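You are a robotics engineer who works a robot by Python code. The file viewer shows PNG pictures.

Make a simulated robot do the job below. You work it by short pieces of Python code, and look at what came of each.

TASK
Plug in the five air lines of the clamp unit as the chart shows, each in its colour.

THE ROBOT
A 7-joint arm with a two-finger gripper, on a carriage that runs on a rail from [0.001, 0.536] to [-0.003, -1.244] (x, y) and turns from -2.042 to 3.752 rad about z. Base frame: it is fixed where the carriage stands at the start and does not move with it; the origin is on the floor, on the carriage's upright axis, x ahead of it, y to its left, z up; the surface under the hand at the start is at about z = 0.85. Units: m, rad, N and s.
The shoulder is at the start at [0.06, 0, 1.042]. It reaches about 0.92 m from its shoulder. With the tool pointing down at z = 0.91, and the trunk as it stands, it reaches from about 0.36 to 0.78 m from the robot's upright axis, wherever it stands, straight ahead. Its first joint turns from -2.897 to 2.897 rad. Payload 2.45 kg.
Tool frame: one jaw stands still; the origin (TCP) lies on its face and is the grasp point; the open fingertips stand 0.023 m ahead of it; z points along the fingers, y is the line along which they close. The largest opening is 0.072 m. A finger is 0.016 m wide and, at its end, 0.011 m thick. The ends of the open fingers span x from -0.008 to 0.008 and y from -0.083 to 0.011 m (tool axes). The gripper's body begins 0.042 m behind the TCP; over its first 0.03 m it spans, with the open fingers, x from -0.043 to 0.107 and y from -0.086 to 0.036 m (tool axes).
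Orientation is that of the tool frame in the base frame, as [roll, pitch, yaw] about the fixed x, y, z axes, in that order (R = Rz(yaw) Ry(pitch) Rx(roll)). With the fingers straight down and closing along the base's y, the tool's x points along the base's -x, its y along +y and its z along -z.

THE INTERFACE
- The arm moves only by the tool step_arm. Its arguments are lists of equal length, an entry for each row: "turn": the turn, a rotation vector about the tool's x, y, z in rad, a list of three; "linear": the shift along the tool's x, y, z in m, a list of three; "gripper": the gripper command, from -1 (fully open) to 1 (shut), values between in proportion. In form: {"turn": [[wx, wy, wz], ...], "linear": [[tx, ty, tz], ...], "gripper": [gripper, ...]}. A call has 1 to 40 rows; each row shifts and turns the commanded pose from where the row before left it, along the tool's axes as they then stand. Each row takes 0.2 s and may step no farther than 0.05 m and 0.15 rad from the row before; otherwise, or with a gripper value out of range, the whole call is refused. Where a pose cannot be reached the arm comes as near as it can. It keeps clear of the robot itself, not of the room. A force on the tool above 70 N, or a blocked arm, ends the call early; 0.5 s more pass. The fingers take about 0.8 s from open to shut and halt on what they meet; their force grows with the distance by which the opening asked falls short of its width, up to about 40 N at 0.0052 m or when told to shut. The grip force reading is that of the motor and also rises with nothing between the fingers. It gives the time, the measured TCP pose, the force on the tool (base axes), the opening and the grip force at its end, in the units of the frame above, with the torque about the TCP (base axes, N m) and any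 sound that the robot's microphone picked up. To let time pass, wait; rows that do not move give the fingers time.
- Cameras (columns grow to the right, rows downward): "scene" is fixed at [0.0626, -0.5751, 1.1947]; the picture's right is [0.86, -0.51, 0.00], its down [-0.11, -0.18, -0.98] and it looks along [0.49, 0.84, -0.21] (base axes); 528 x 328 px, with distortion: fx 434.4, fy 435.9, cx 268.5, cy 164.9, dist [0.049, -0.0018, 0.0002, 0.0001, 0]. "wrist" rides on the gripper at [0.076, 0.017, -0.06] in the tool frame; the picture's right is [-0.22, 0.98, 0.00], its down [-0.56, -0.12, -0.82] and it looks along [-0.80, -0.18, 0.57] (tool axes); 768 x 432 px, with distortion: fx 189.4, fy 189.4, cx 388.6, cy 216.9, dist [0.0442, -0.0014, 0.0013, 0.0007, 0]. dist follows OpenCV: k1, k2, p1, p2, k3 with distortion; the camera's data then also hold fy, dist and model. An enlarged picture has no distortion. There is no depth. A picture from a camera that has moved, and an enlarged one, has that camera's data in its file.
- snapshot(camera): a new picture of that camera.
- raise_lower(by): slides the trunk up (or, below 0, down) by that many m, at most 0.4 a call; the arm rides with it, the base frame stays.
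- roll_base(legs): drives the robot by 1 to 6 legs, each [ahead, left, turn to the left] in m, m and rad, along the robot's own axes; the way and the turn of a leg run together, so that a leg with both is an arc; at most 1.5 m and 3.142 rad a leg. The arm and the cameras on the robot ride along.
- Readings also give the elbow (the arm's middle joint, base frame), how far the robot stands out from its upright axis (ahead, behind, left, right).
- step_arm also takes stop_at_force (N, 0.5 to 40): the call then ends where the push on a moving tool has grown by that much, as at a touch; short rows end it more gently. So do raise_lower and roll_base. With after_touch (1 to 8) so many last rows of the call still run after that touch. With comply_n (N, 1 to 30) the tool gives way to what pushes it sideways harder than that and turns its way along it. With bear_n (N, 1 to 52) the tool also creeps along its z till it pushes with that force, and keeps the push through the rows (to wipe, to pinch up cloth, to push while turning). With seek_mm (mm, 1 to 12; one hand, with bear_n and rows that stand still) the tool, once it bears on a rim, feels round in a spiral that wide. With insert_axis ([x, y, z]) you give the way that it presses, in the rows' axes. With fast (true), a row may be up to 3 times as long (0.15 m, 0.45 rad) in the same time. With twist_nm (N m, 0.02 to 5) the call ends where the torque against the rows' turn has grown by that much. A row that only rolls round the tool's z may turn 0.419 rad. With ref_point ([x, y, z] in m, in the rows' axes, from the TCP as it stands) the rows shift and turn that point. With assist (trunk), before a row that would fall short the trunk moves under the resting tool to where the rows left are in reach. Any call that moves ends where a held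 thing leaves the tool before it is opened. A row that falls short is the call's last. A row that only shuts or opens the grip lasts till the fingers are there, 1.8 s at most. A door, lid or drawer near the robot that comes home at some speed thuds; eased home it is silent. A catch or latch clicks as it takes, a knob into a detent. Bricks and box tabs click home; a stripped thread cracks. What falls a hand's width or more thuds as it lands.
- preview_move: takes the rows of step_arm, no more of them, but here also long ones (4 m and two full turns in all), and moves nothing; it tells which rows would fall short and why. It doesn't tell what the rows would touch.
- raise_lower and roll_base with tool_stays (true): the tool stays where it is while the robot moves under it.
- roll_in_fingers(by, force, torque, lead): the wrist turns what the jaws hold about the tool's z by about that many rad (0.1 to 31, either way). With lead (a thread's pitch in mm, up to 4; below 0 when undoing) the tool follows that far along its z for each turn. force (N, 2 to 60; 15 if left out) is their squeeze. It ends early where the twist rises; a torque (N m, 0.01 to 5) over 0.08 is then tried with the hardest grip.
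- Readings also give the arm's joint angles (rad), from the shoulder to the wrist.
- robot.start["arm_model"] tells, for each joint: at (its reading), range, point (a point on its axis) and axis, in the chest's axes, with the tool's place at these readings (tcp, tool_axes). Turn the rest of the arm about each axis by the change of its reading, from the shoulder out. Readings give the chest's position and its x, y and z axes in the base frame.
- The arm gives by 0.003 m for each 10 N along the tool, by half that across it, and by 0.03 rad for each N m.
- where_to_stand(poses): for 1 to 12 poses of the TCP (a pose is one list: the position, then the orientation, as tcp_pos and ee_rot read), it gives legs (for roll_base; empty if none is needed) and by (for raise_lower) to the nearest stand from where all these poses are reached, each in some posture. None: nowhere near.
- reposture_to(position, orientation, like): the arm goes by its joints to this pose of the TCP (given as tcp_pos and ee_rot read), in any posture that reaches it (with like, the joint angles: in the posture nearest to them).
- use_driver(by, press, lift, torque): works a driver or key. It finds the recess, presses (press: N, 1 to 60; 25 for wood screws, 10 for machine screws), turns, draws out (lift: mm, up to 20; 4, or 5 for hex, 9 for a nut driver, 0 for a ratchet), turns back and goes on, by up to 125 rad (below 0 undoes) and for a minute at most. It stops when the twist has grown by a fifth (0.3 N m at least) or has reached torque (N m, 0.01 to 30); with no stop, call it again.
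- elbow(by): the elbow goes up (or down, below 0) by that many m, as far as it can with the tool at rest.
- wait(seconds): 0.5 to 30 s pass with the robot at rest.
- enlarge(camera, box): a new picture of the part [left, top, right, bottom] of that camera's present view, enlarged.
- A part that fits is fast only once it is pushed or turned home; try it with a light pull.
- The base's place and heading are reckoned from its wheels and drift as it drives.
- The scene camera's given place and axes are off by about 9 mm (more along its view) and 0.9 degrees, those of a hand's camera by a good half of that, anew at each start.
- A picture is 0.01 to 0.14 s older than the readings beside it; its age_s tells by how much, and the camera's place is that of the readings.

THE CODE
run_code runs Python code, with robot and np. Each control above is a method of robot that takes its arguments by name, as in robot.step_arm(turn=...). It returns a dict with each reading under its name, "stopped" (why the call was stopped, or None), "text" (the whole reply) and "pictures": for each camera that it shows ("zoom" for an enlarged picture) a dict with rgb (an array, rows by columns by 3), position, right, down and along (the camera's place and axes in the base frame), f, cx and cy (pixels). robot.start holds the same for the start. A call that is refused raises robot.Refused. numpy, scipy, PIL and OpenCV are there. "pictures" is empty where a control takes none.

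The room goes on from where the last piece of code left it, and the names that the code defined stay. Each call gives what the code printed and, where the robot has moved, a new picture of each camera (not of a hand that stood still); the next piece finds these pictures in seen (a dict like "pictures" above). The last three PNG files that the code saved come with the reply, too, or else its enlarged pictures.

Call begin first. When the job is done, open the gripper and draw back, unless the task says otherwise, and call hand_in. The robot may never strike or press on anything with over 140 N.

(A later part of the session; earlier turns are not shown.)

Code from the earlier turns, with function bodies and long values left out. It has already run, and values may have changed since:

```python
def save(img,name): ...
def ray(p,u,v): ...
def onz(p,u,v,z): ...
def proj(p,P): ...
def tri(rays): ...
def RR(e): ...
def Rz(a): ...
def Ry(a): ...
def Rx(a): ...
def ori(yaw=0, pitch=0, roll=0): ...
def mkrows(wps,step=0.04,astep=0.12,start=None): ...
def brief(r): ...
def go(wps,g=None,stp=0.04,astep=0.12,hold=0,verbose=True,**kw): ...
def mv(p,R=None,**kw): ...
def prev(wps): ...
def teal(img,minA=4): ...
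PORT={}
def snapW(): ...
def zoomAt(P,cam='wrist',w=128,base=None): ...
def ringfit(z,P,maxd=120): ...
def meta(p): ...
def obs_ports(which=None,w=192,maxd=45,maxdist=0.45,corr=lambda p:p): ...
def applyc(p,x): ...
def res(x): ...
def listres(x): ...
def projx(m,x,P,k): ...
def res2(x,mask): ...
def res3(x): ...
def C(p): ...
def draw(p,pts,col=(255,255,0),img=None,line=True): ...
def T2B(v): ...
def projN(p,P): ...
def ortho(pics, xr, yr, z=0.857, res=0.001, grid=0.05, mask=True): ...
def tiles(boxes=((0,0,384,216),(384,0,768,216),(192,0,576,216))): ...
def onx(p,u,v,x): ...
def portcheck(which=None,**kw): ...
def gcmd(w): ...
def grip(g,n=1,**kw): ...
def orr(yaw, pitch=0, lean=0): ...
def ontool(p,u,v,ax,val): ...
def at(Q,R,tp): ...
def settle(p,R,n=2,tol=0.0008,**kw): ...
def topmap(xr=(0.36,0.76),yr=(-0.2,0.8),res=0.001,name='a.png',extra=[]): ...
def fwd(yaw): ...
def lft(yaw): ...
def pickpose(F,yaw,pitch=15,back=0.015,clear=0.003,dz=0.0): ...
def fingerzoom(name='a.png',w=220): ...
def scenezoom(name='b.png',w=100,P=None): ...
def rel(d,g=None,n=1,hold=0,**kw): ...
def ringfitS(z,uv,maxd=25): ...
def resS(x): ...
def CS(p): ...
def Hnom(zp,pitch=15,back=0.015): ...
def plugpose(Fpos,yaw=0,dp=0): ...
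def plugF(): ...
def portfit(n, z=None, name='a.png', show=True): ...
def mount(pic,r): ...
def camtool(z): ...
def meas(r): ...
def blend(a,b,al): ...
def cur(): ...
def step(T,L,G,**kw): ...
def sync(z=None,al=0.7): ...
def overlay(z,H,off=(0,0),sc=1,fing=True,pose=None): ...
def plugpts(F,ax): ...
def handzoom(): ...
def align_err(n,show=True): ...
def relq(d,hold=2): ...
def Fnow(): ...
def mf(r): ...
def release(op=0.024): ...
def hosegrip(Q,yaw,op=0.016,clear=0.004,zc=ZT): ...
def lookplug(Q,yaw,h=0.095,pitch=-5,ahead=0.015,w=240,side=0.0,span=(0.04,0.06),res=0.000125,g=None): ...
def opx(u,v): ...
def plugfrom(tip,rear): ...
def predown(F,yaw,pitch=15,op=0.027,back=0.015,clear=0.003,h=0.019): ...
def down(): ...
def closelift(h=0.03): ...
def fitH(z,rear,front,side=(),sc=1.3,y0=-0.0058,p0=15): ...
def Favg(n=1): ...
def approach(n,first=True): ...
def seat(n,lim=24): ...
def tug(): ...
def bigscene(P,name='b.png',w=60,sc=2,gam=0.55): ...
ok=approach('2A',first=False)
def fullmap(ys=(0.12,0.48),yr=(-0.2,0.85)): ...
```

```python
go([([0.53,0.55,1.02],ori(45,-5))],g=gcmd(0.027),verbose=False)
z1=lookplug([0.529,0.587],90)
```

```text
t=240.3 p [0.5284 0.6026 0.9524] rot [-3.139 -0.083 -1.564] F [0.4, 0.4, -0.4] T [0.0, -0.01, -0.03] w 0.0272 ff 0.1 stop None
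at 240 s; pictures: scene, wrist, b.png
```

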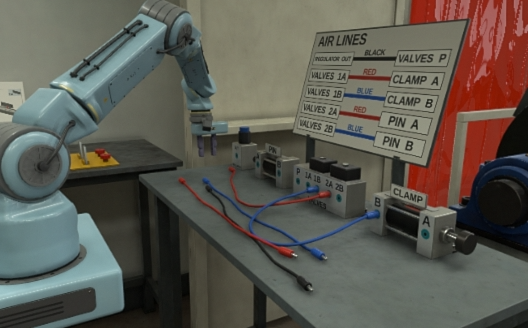

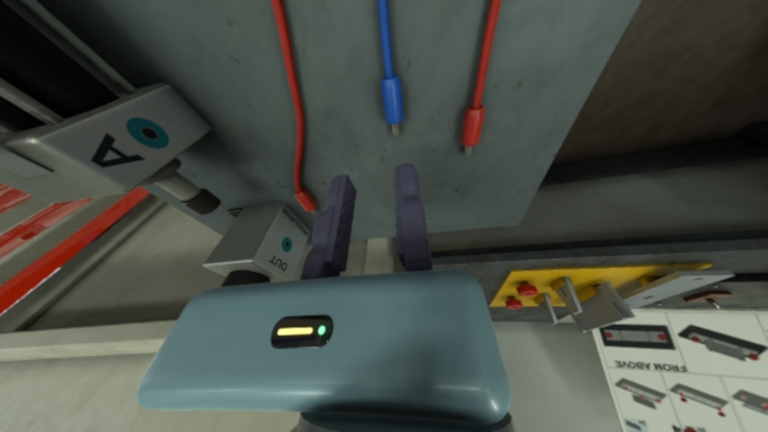

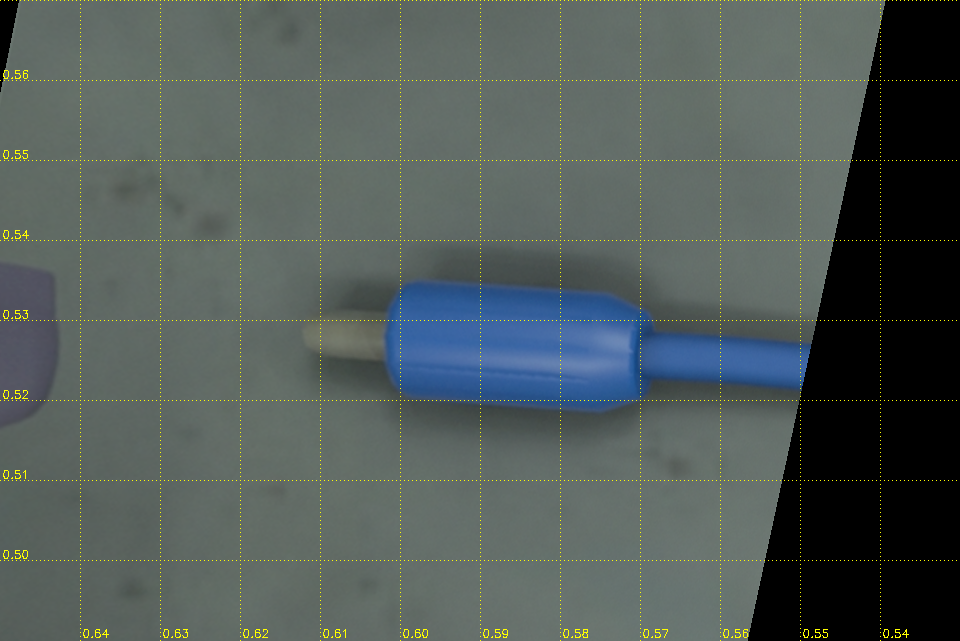

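```python
F,yaw=plugfrom((303,333),(643,355))
predown(F,yaw);down();closelift(0.006)
rel([0.003,0.06,0],n=12,hold=1,stop_at_force=5)
scenezoom(w=160,P=[0.53,0.1,0.86]);
```

```text
F [0.5276 0.5999] yaw 86.29778714680056 len 0.042588877656026564
t=243.4 p [0.5164 0.5808 0.894 ] rot [ 3.137  0.258 -1.638] F [0.1, 0.2, 0.1] T [0.0, 0.06, -0.01] w 0.0272 ff 0.0 stop None
target [0.5161 0.581  0.8933]
t=246.8 p [0.5152 0.5814 0.8749] rot [ 3.139  0.258 -1.638] F [0.8, 0.3, 0.2] T [-0.01, -0.02, -0.01] w 0.0272 ff 0.0 stop stopped in row 8: the force on the tool changed by as much as was asked; the commanded pose now lies on the row's line, as far along as the tool got
target [0.5161 0.581  0.8743]
t=247.3 p [0.5151 0.5815 0.8748] rot [ 3.14   0.258 -1.638] F [-0.1, -0.4, 2.4] T [-0.04, -0.07, -0.03] w 0.0272 ff 0.0 stop None
t=247.9 p [0.5153 0.5813 0.8748] rot [ 3.141  0.26  -1.638] F [1.0, -0.5, 2.1] T [-0.01, -0.06, 0.04] w 0.0174 ff 0.5 stop None
t=248.9 p [0.5153 0.5813 0.8748] rot [-3.141  0.262 -1.638] F [-0.8, -0.4, 3.7] T [0.01, -0.01, -0.01] w 0.0132 ff 40.1 stop None
t=250.0 p [0.5149 0.5813 0.8788] rot [-3.141  0.262 -1.638] F [0.1, 0.2, 0.6] T [-0.02, 0.01, 0.03] w 0.0132 ff 40.3 stop None
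t=252.8 p [0.5174 0.6401 0.8804] rot [-3.141  0.26  -1.638] F [1.0, -0.6, 0.4] T [-0.01, -0.03, 0.02] w 0.0132 ff 39.4 stop None
at 253 s; pictures: scene, wrist, b.png
```

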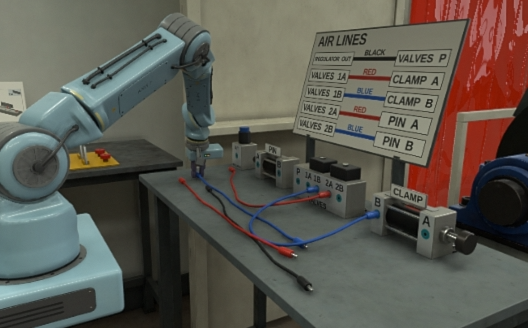

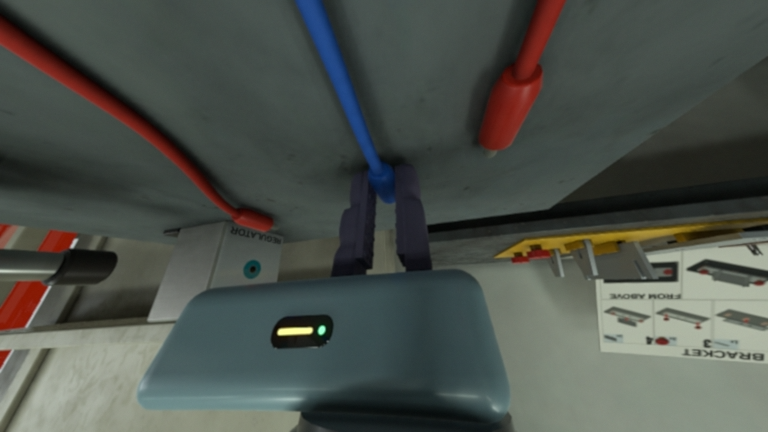

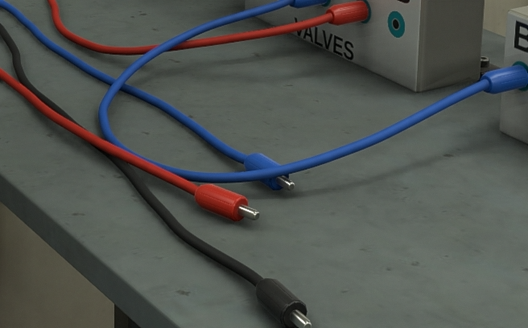

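```python
rel([0.008,0.05,0],n=10,hold=1,stop_at_force=5)
rel([0,0,-0.0045],n=2,hold=1)
grip(gcmd(0.025),2);rel(0.003*lft(86),hold=1);rel([0,-0.01,0.06],n=3)
go([([0.53,0.5,1.03],ori(30,0)),([0.53,0.25,1.03],ori(-45,0))],verbose=False)
z1=lookplug([0.515,0.125],-90,h=0.11,w=320,span=(0.06,0.08),res=0.000167,g=gcmd(0.027))
```

```text
t=255.3 p [0.5253 0.6911 0.8805] rot [-3.141  0.262 -1.638] F [-0.2, 0.3, -0.9] T [-0.01, 0.0, 0.02] w 0.0132 ff 40.1 stop None
t=255.9 p [0.5252 0.6906 0.875 ] rot [-3.141  0.262 -1.638] F [0.2, -0.1, 0.3] T [-0.01, -0.05, -0.01] w 0.0132 ff 39.7 stop None
t=256.7 p [0.5252 0.6906 0.8748] rot [-3.141  0.262 -1.638] F [-0.2, -0.4, 0.3] T [0.04, -0.03, -0.01] w 0.0252 ff 0.0 stop None
t=257.2 p [0.5232 0.6927 0.8759] rot [-3.141  0.262 -1.638] F [-0.1, 0.2, -0.3] T [-0.01, -0.03, 0.02] w 0.0252 ff 0.0 stop None
t=258.2 p [0.5246 0.6812 0.935 ] rot [-3.141  0.262 -1.638] F [0.0, -0.7, 0.3] T [0.0, -0.01, 0.02] w 0.0252 ff 0.0 stop None
t=264.6 p [0.5188 0.1095 0.9648] rot [-3.141 -0.089  1.571] F [0.4, 0.0, 0.1] T [0.01, 0.04, -0.02] w 0.0267 ff 0.0 stop None
at 265 s; pictures: scene, wrist, b.png
```

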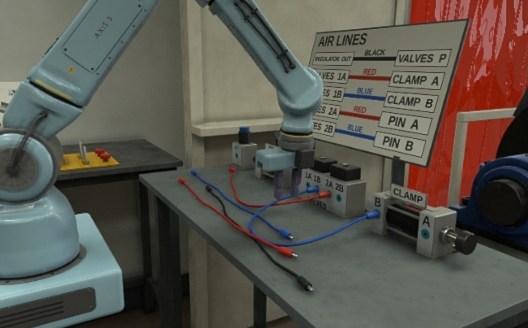

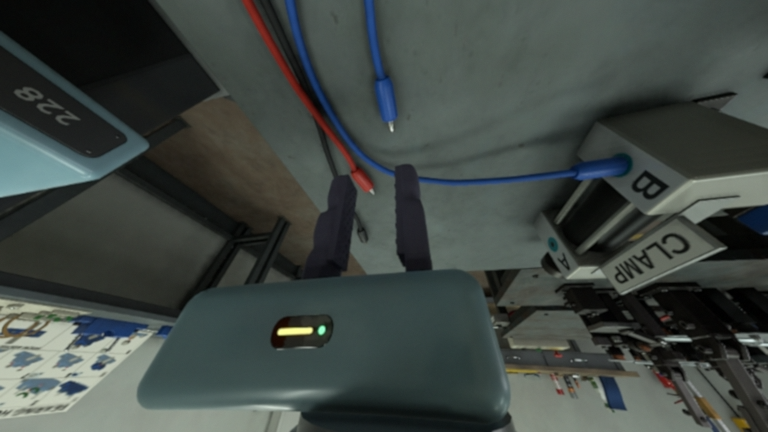

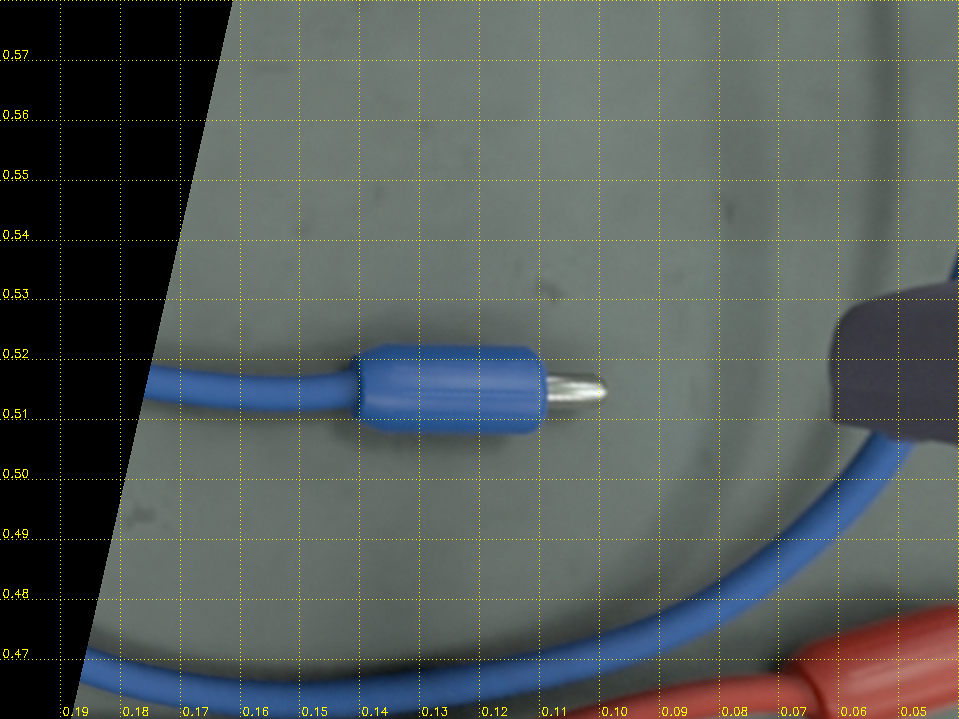

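```python
F,yaw=plugfrom((607,391),(355,388))
predown(F,yaw);down();fingerzoom('c.png');closelift(0.015)
H=[-0.0147,-0.0059,0.0220,15]
go([plugpose([0.56,0.125,0.88],-55),plugpose([0.61,0.155,0.888],-22),plugpose(PORT['2B']+[-0.04,0.007,-0.002])],stp=0.010,astep=0.08,hold=2)
e=align_err('2B');scenezoom(w=200);
```

```text
F [0.5148 0.1107] yaw -90.68206039317262 len 0.042086982037204804
t=267.7 p [0.5232 0.13   0.8952] rot [3.14  0.267 1.564] F [0.6, -0.1, 0.5] T [-0.01, 0.0, 0.01] w 0.0267 ff 0.1 stop None
target [0.5253 0.1301 0.8933]
t=271.2 p [0.5242 0.1298 0.8745] rot [-3.14   0.26   1.562] F [-0.3, -0.1, 0.5] T [-0.03, 0.01, -0.03] w 0.0267 ff 0.0 stop stopped in row 8: the force on the tool changed by as much as was asked; the commanded pose now lies on the row's line, as far along as the tool got
target [0.5253 0.1301 0.8743]
t=271.7 p [0.5242 0.1298 0.8745] rot [-3.14   0.26   1.562] F [0.8, -0.5, 3.6] T [0.01, 0.0, -0.05] w 0.0267 ff 0.0 stop None
t=272.3 p [0.5242 0.1298 0.8745] rot [-3.141  0.26   1.562] F [-0.2, 0.2, 2.5] T [-0.01, 0.04, 0.0] w 0.0169 ff 0.1 stop None
t=273.3 p [0.5241 0.1298 0.8745] rot [-3.141  0.26   1.562] F [-0.2, 0.3, 2.0] T [-0.02, 0.02, -0.02] w 0.0132 ff 39.5 stop None
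t=274.6 p [0.5246 0.1289 0.8879] rot [-3.141  0.26   1.562] F [0.8, -0.5, -0.5] T [0.03, -0.01, 0.02] w 0.0132 ff 39.8 stop None
t=279.3 p [0.6325 0.1836 0.9097] rot [3.14  0.258 3.139] F [0.2, 0.5, 0.0] T [0.01, -0.02, -0.04] w 0.0132 ff 39.7 stop None
2B [0.6915 0.1704 0.8925] d mm [ 0.   0.2 -0.9] seen 0.37 inside 0.991
tip [0.6654 0.1763 0.8897] port-tip mm [26.1157 -5.9     2.8267] axis [ 1.     -0.0054 -0.0043]
at 279 s; pictures: scene, wrist, c.png, a.png, b.png
```

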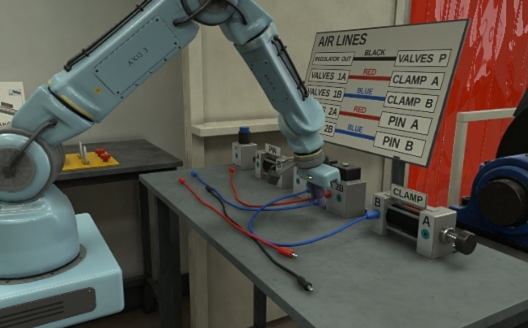

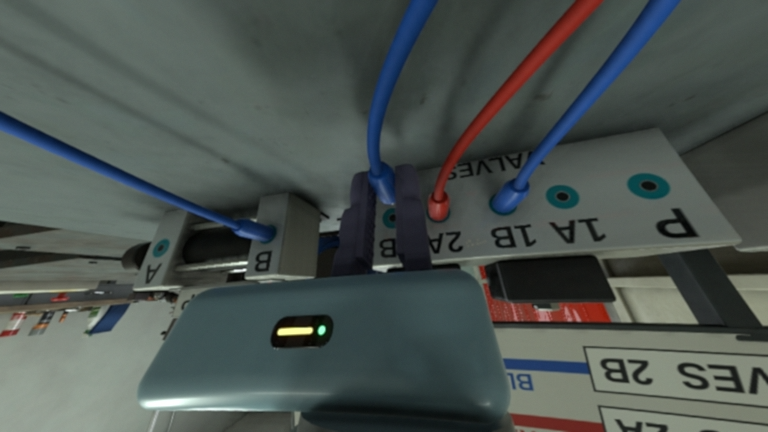

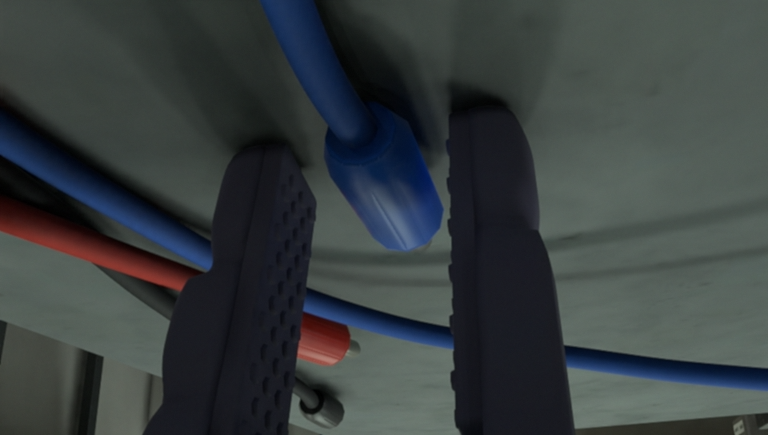

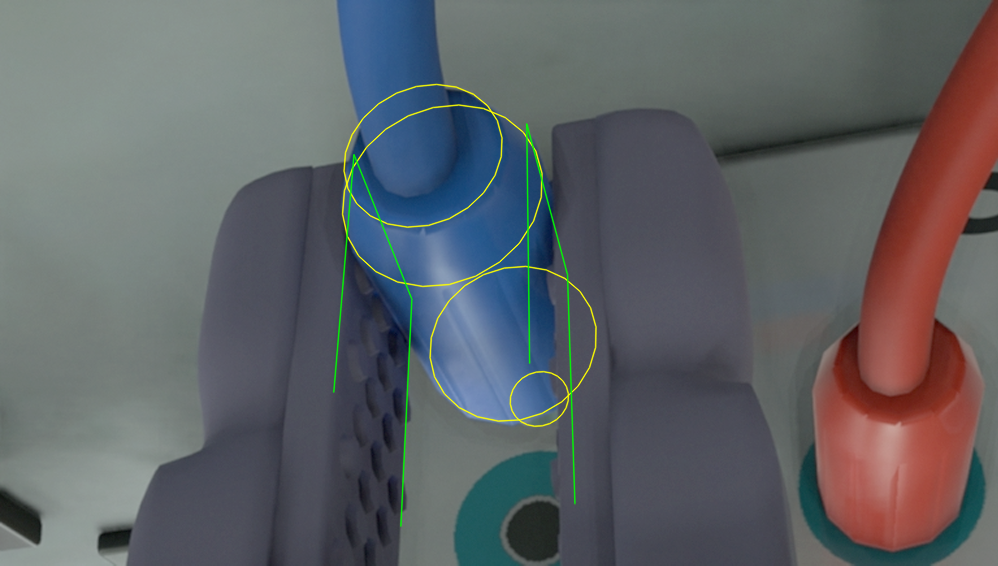

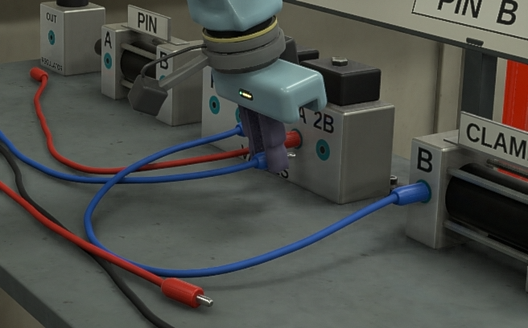

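```python
H=[-0.0147,-0.0059,0.0219,15]
ok=approach('2B',first=False);print(ok)
if ok: seat('2B',lim=20);tug()
bigscene(PORT['2B']+[-0.01,0,0],w=44);
```

```text
2B [0.6915 0.1704 0.8925] d mm [ 0.   0.2 -0.9] seen 0.37 inside 0.992
tip [0.6653 0.1763 0.8898] port-tip mm [26.1412 -5.8999  2.73  ] axis [ 1.     -0.0054 -0.0043]
t=280.5 p [0.6416 0.1777 0.9119] rot [3.14  0.258 3.137] F [0.3, 0.6, -0.3] T [0.0, 0.0, -0.04] w 0.0132 ff 40.2 stop None
2B [0.6915 0.1705 0.8943] d mm [0.  0.3 0.9] seen 0.34 inside 0.988
tip [0.6741 0.1705 0.8945] port-tip mm [17.3415  0.0354 -0.1422] axis [ 1.     -0.0051 -0.0045]
t=281.4 p [0.654  0.1772 0.9106] rot [3.14  0.258 3.139] F [0.0, 0.5, -0.3] T [-0.03, -0.02, -0.04] w 0.0132 ff 39.3 stop None
t=284.4 p [0.6652 0.1771 0.9114] rot [3.14  0.259 3.137] F [-0.4, -0.1, 0.3] T [0.02, -0.08, -0.02] w 0.0132 ff 39.9 stop stopped in row 12: the force on the tool changed by as much as was asked; the commanded pose now lies on the row's line, as far along as the tool got
F [0.6829 0.1715 0.8939] pin in by mm 3.4169792724493275
True
0 gap 6.8 [-5.1   0.48  2.99] 0.0132
1 gap 6.4 [-8.27  1.51  2.47] 0.0132
2 gap 5.6 [-11.06   1.09   3.06] 0.0132
3 gap 3.8 [-13.1    1.44   3.37] 0.0132
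4 gap 0.9 [-9.47  1.47  3.17] 0.0132
5 gap 0.1 [-14.68   0.46   3.51] 0.0132
6 gap 1.3 [-19.1    1.1    1.28] 0.0132
7 gap -0.4 [-25.78   0.68   3.37] 0.0132
unload [-2.56  1.1   2.22]
pull [3.88 1.11 0.25] [0.6916 0.1711 0.8936]
press [-14.88   2.17   1.29] [0.6908 0.1712 0.8939]
rest [-2.03  1.41  0.03]
at 295 s; pictures: scene, wrist, a.png, b.png
```

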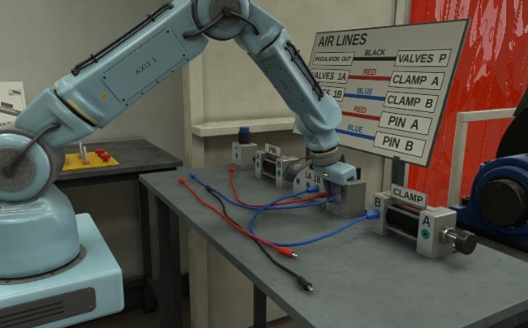

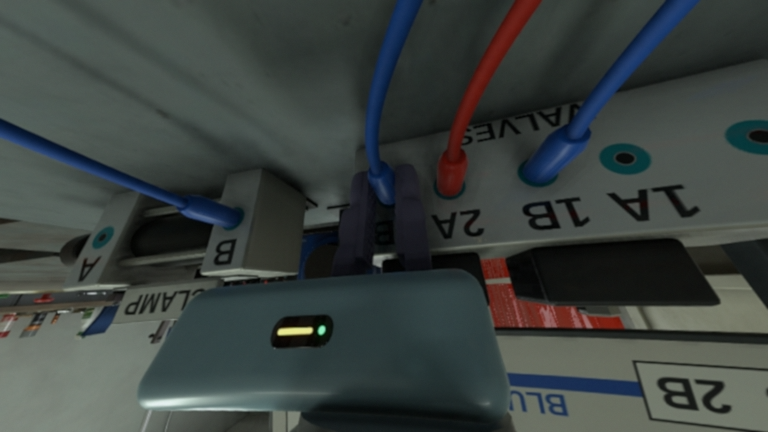

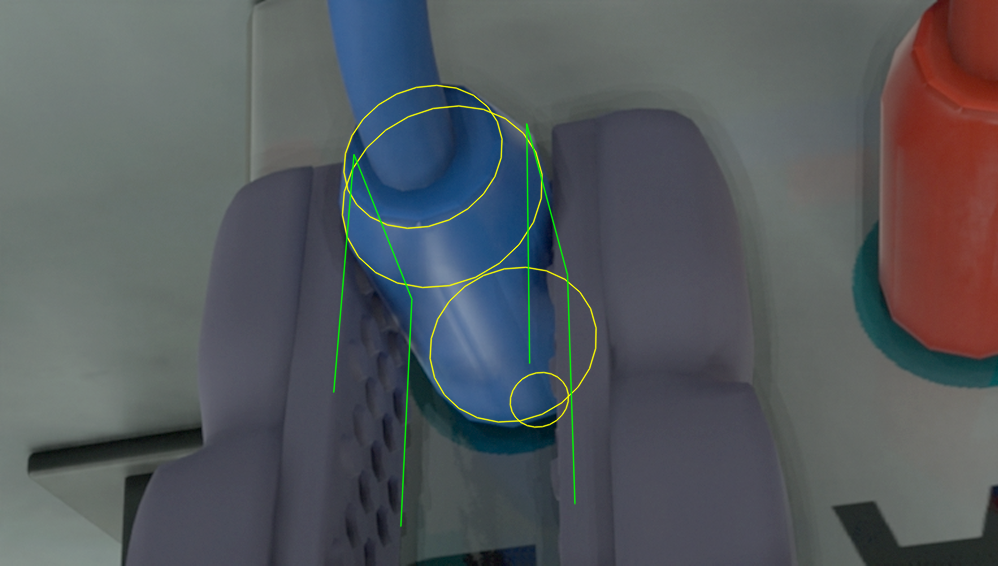

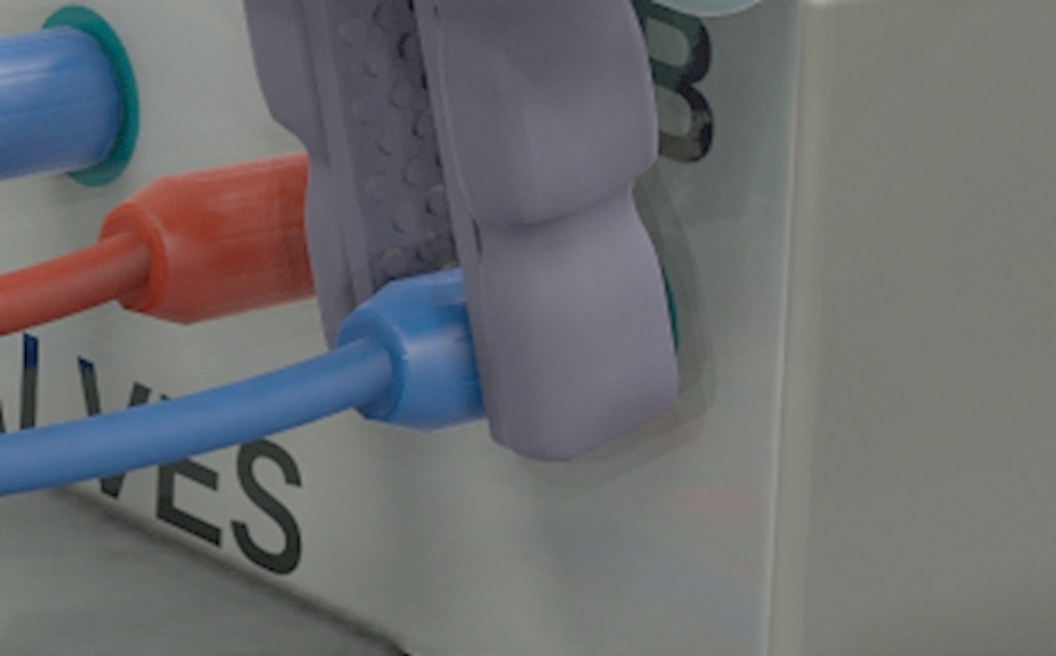

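```python
release(0.021)
bigscene(PORT['2B']+[-0.01,0.02,0],w=70,sc=1);
pics=fullmap()
```

```text
t=295.8 p [0.6722 0.1777 0.9115] rot [-3.141  0.263  3.139] F [-0.8, 3.2, 1.0] T [0.06, 0.06, 0.01] w 0.0214 ff 0.1 stop None
t=296.6 p [0.671  0.1793 0.9111] rot [-3.139  0.265  3.139] F [-0.7, 0.7, 0.1] T [-0.03, -0.01, -0.01] w 0.0214 ff 0.0 stop None
t=297.5 p [0.6606 0.1793 0.9408] rot [-3.139  0.263  3.139] F [-0.1, -0.2, 0.9] T [-0.03, -0.02, -0.01] w 0.0214 ff 0.0 stop None
t=298.7 p [0.6311 0.1795 0.9898] rot [-3.139  0.265  3.139] F [0.0, -0.1, -0.6] T [-0.01, 0.0, 0.01] w 0.0214 ff 0.1 stop None
at 303 s; pictures: scene, wrist, b.png, a.png
```

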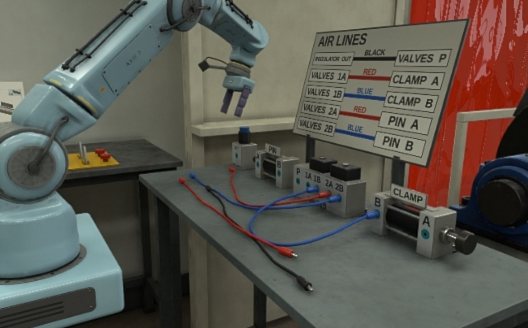

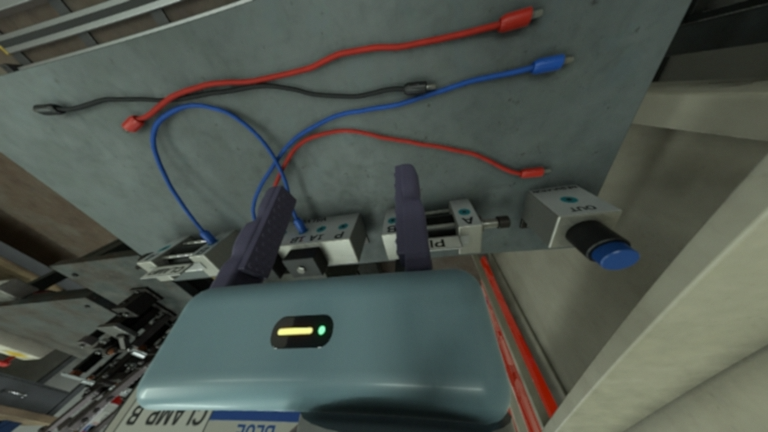

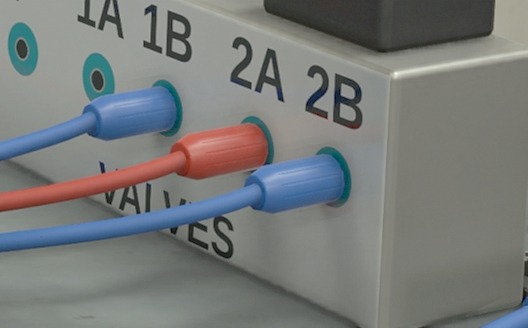

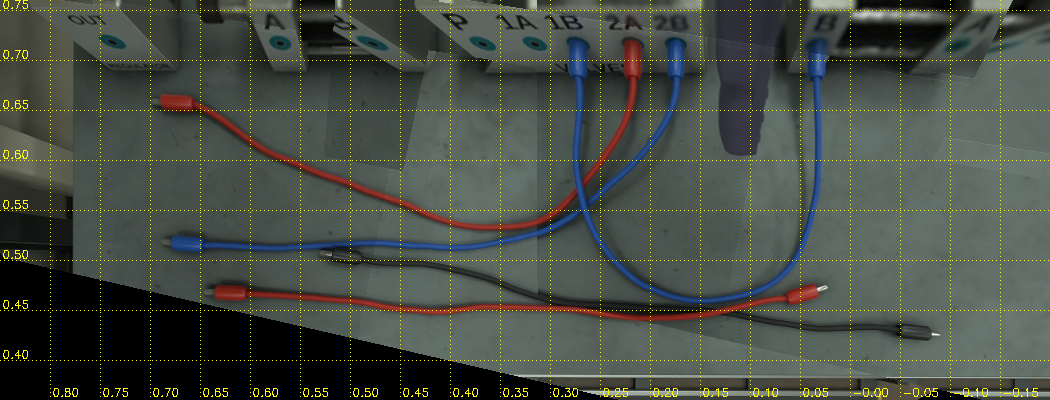

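```python
go([([0.50,0.2,1.05],ori(-40,-5))],g=gcmd(0.023),verbose=False)
z1=lookplug([0.467,0.047],-75,h=0.10,w=320,span=(0.05,0.07),res=0.000143)
```

```text
t=306.7 p [0.4701 0.0341 0.9578] rot [ 3.141 -0.088  1.832] F [-1.2, 0.7, -0.8] T [0.0, 0.01, -0.01] w 0.0234 ff 0.0 stop None
at 307 s; pictures: scene, wrist, b.png
```

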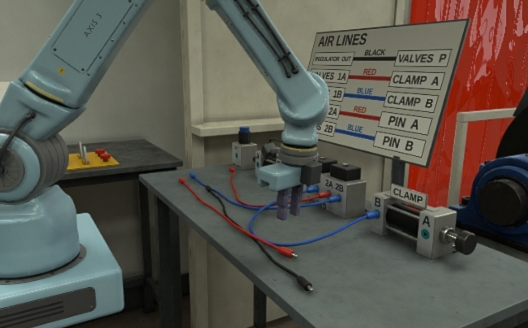

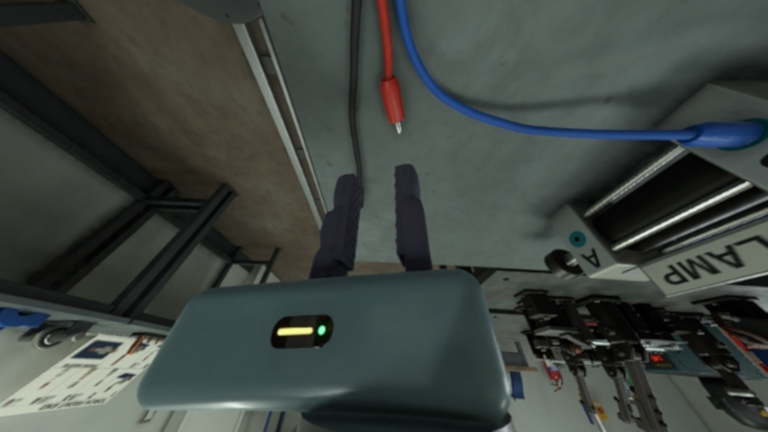

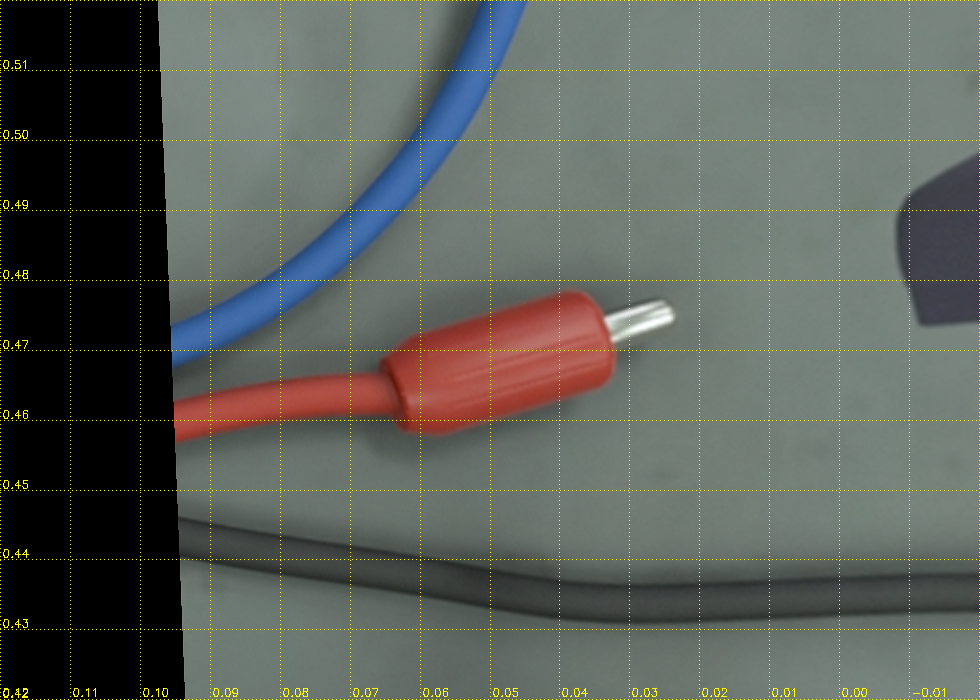

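```python
F,yaw=plugfrom((675,312),(392,394))
predown(F,yaw,op=0.023,clear=0.0025,h=0.024);down();fingerzoom();scenezoom();
```

```text
F [0.472  0.0351] yaw -73.84091453691418 len 0.04213358561765186
t=309.8 p [0.4764 0.0562 0.9003] rot [3.139 0.263 1.856] F [-0.8, 0.0, 0.2] T [-0.02, -0.01, -0.01] w 0.0234 ff 0.1 stop None
target [0.4759 0.0566 0.8983]
t=313.8 p [0.4777 0.0563 0.8741] rot [3.14  0.265 1.848] F [-0.1, 0.7, 0.2] T [0.0, 0.0, -0.02] w 0.0234 ff 0.1 stop stopped in row 8: the force on the tool changed by as much as was asked; the commanded pose now lies on the row's line, as far along as the tool got
target [0.4759 0.0566 0.8743]
at 314 s; pictures: scene, wrist, a.png, b.png
```

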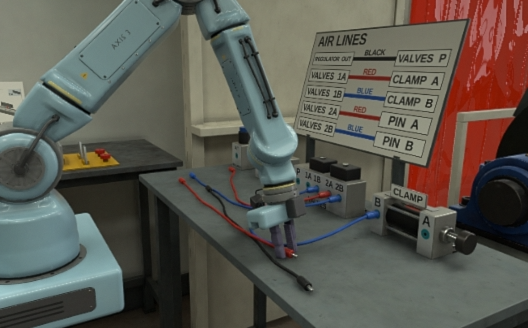

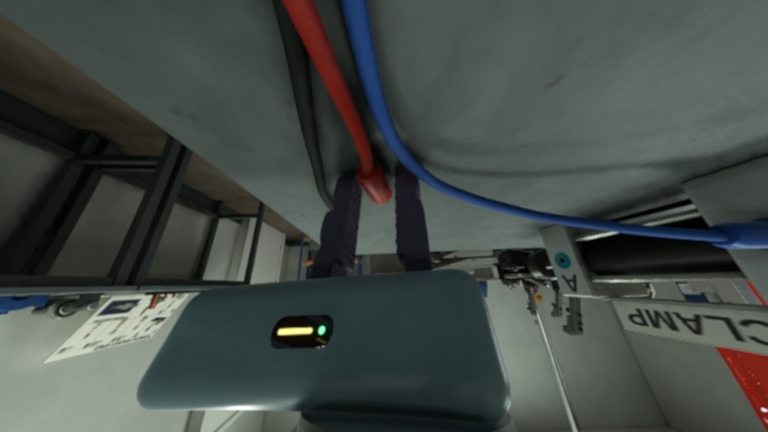

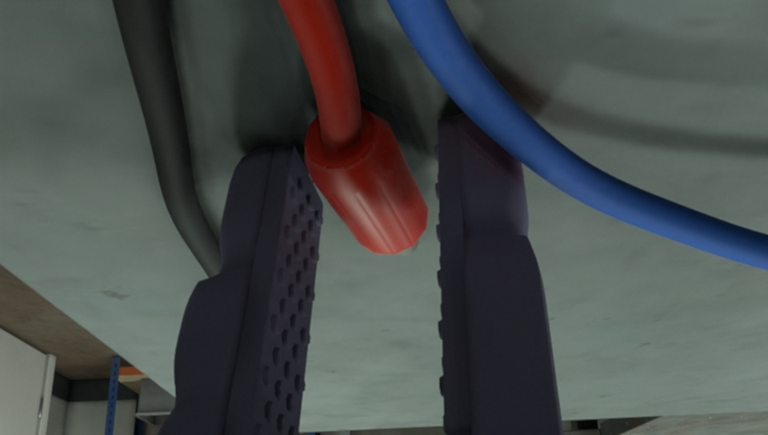

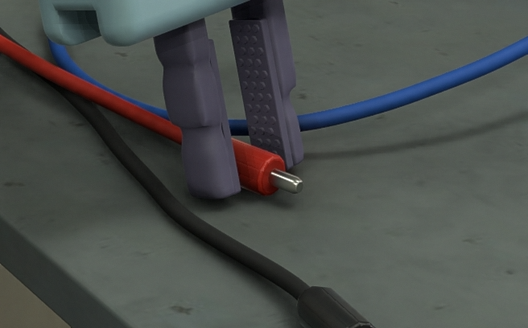

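```python
closelift(0.04)
H=[-0.0147,-0.0059,0.0219,15]
go([plugpose([0.50,-0.03,0.915],-60),plugpose([0.58,-0.07,0.91],-25),plugpose(PORT['CA']+[-0.04,0.008,-0.002])],stp=0.012,astep=0.08,hold=2)
e=align_err('CA');scenezoom(w=200);
```

```text
t=314.3 p [0.4776 0.0563 0.8741] rot [3.14  0.265 1.848] F [-0.1, 1.3, 2.8] T [-0.03, 0.08, 0.02] w 0.0234 ff 0.2 stop None
t=315.4 p [0.4774 0.0563 0.8741] rot [-3.141  0.265  1.848] F [0.2, 0.0, 2.9] T [0.03, 0.0, -0.02] w 0.0171 ff 0.0 stop None
t=316.4 p [0.4765 0.0563 0.874 ] rot [-3.141  0.267  1.848] F [0.9, -0.5, 3.4] T [-0.03, 0.04, 0.01] w 0.0133 ff 40.0 stop None
t=317.7 p [0.476  0.0552 0.9148] rot [-3.141  0.265  1.848] F [0.5, -0.1, 0.3] T [-0.01, -0.05, 0.03] w 0.0133 ff 39.9 stop None
t=322.3 p [ 0.6301 -0.0626  0.9076] rot [ 3.141  0.259 -3.134] F [-0.4, 0.1, 0.4] T [0.0, 0.0, 0.0] w 0.0133 ff 40.2 stop None
CA [ 0.6908 -0.0768  0.8931] d mm [0.  1.4 0. ] seen 0.43 inside 0.990
tip [ 0.6615 -0.0675  0.8895] port-tip mm [29.295  -9.3702  3.6283] axis [ 1.      0.0053 -0.0023]
at 322 s; pictures: scene, wrist, a.png, b.png
```

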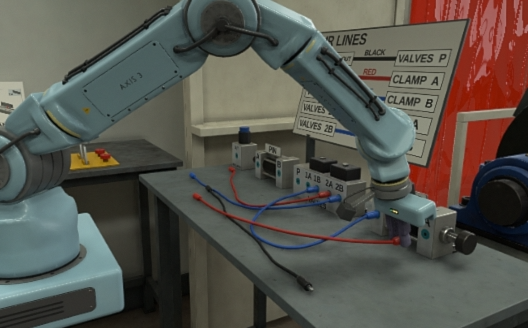

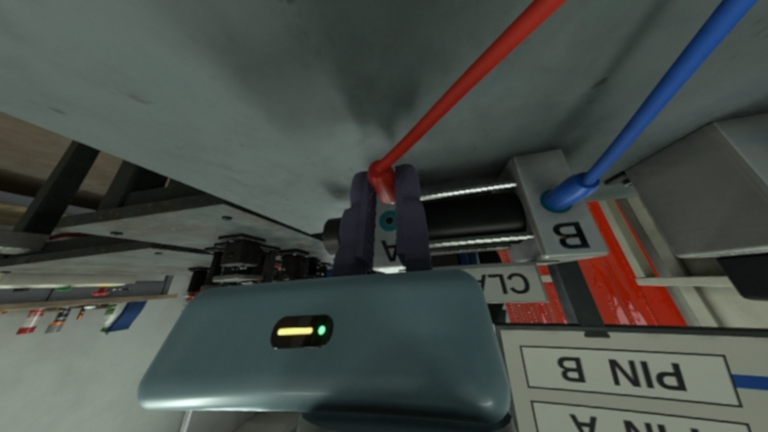

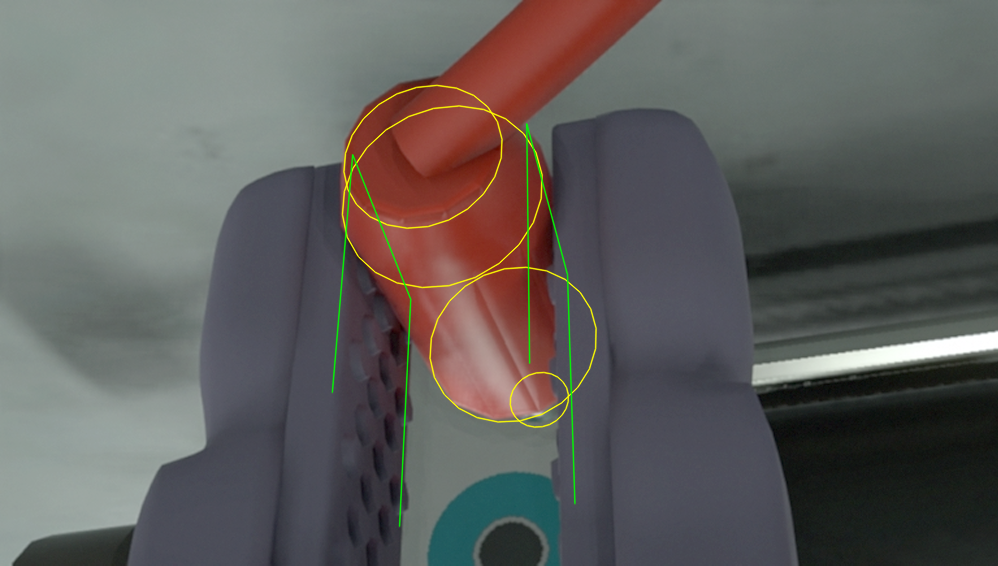

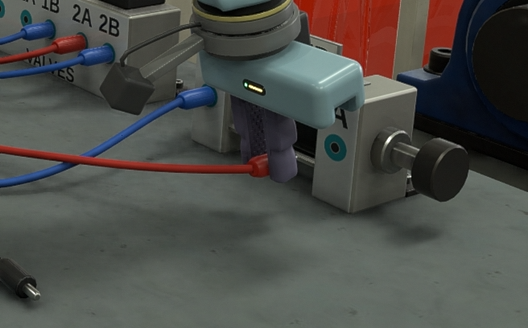

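```python
H=[-0.0145,-0.0059,0.0222,15]
ok=approach('CA',first=False);print(ok)
if ok: seat('CA',lim=20);tug()
bigscene(PORT['CA']+[-0.01,0,0],w=60);
```

```text
CA [ 0.6908 -0.0768  0.8931] d mm [0.  1.4 0. ] seen 0.43 inside 0.989
tip [ 0.6614 -0.0675  0.8892] port-tip mm [29.4113 -9.3695  3.9696] axis [ 1.      0.0053 -0.0023]
t=323.3 p [ 0.643  -0.0711  0.911 ] rot [ 3.141  0.259 -3.135] F [0.9, 0.3, 0.3] T [-0.02, 0.02, 0.0] w 0.0133 ff 39.9 stop None
CA [ 0.6908 -0.0787  0.8947] d mm [ 0.  -0.5  1.6] seen 0.36 inside 0.989
tip [ 0.6745 -0.0786  0.8942] port-tip mm [16.2973 -0.1246  0.5764] axis [ 1.      0.0023 -0.0026]
t=324.2 p [ 0.6545 -0.0718  0.911 ] rot [ 3.141  0.259 -3.135] F [-0.5, -0.6, 0.6] T [0.03, 0.02, -0.01] w 0.0133 ff 39.8 stop None
t=326.4 p [ 0.6613 -0.0726  0.9115] rot [-3.141  0.256  3.141] F [0.8, -0.6, 0.2] T [0.02, 0.01, 0.01] w 0.0133 ff 40.2 stop stopped in row 8: the force on the tool changed by as much as was asked; the commanded pose now lies on the row's line, as far along as the tool got
F [ 0.6787 -0.0796  0.8927] pin in by mm -0.05558995479404416
False
at 326 s; pictures: scene, wrist, a.png, b.png
```

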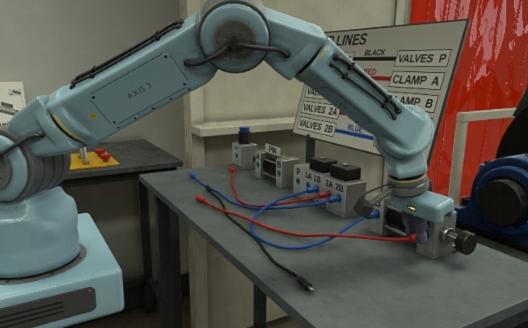

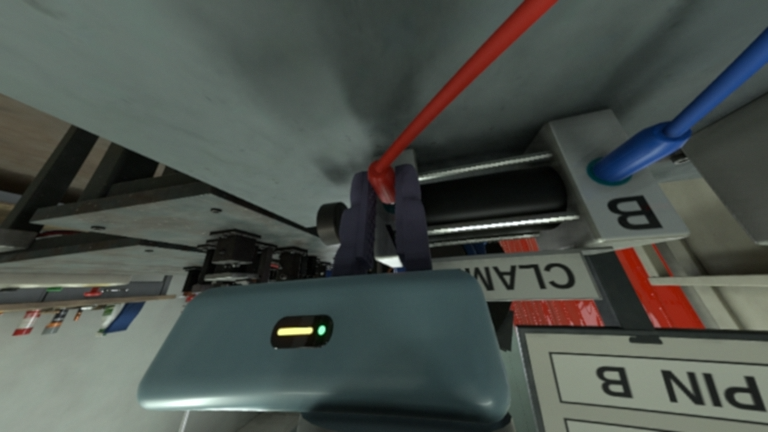

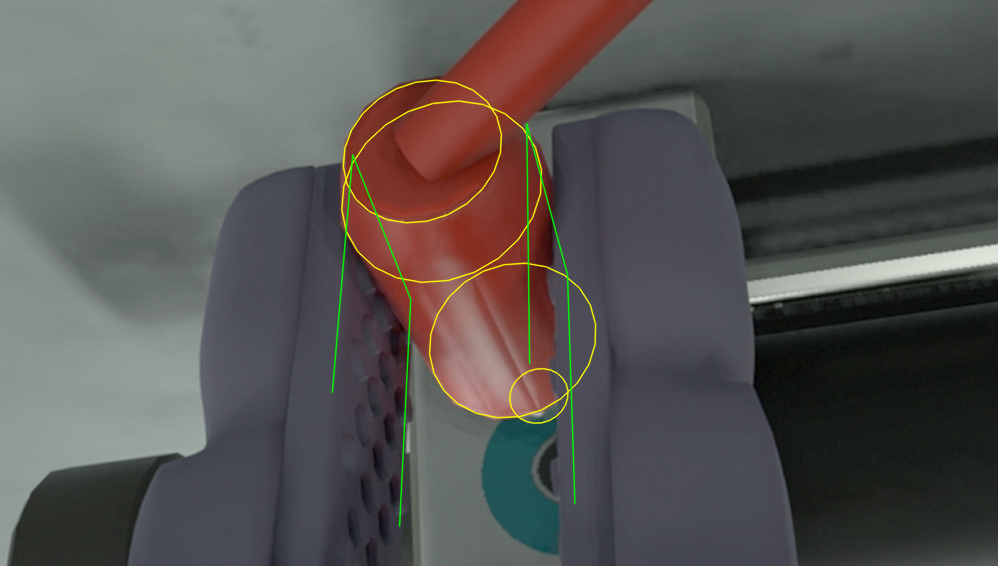

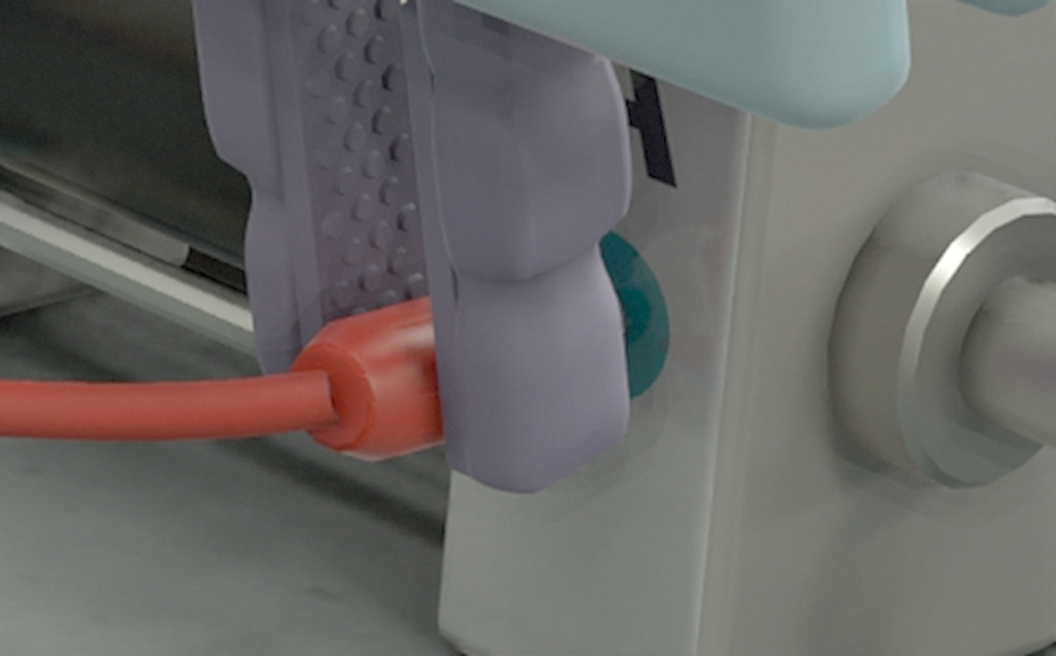

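```python
rel([-0.003,0,0],hold=2)
e=align_err('CA')
bigscene(PORT['CA']+[-0.005,0,0],w=44,gam=0.45);
```

```text
t=327.0 p [ 0.657  -0.0728  0.9131] rot [-3.141  0.256  3.141] F [1.2, 0.0, -0.4] T [-0.01, 0.01, 0.0] w 0.0133 ff 39.8 stop None
CA [ 0.6908 -0.0777  0.8935] d mm [0.  0.5 0.4] seen 0.17 inside 0.948
tip [ 0.688  -0.0791  0.8944] port-tip mm [ 2.7523  1.4107 -0.8931] axis [ 1.      0.0007 -0.0065]
at 327 s; pictures: scene, wrist, a.png, b.png
```

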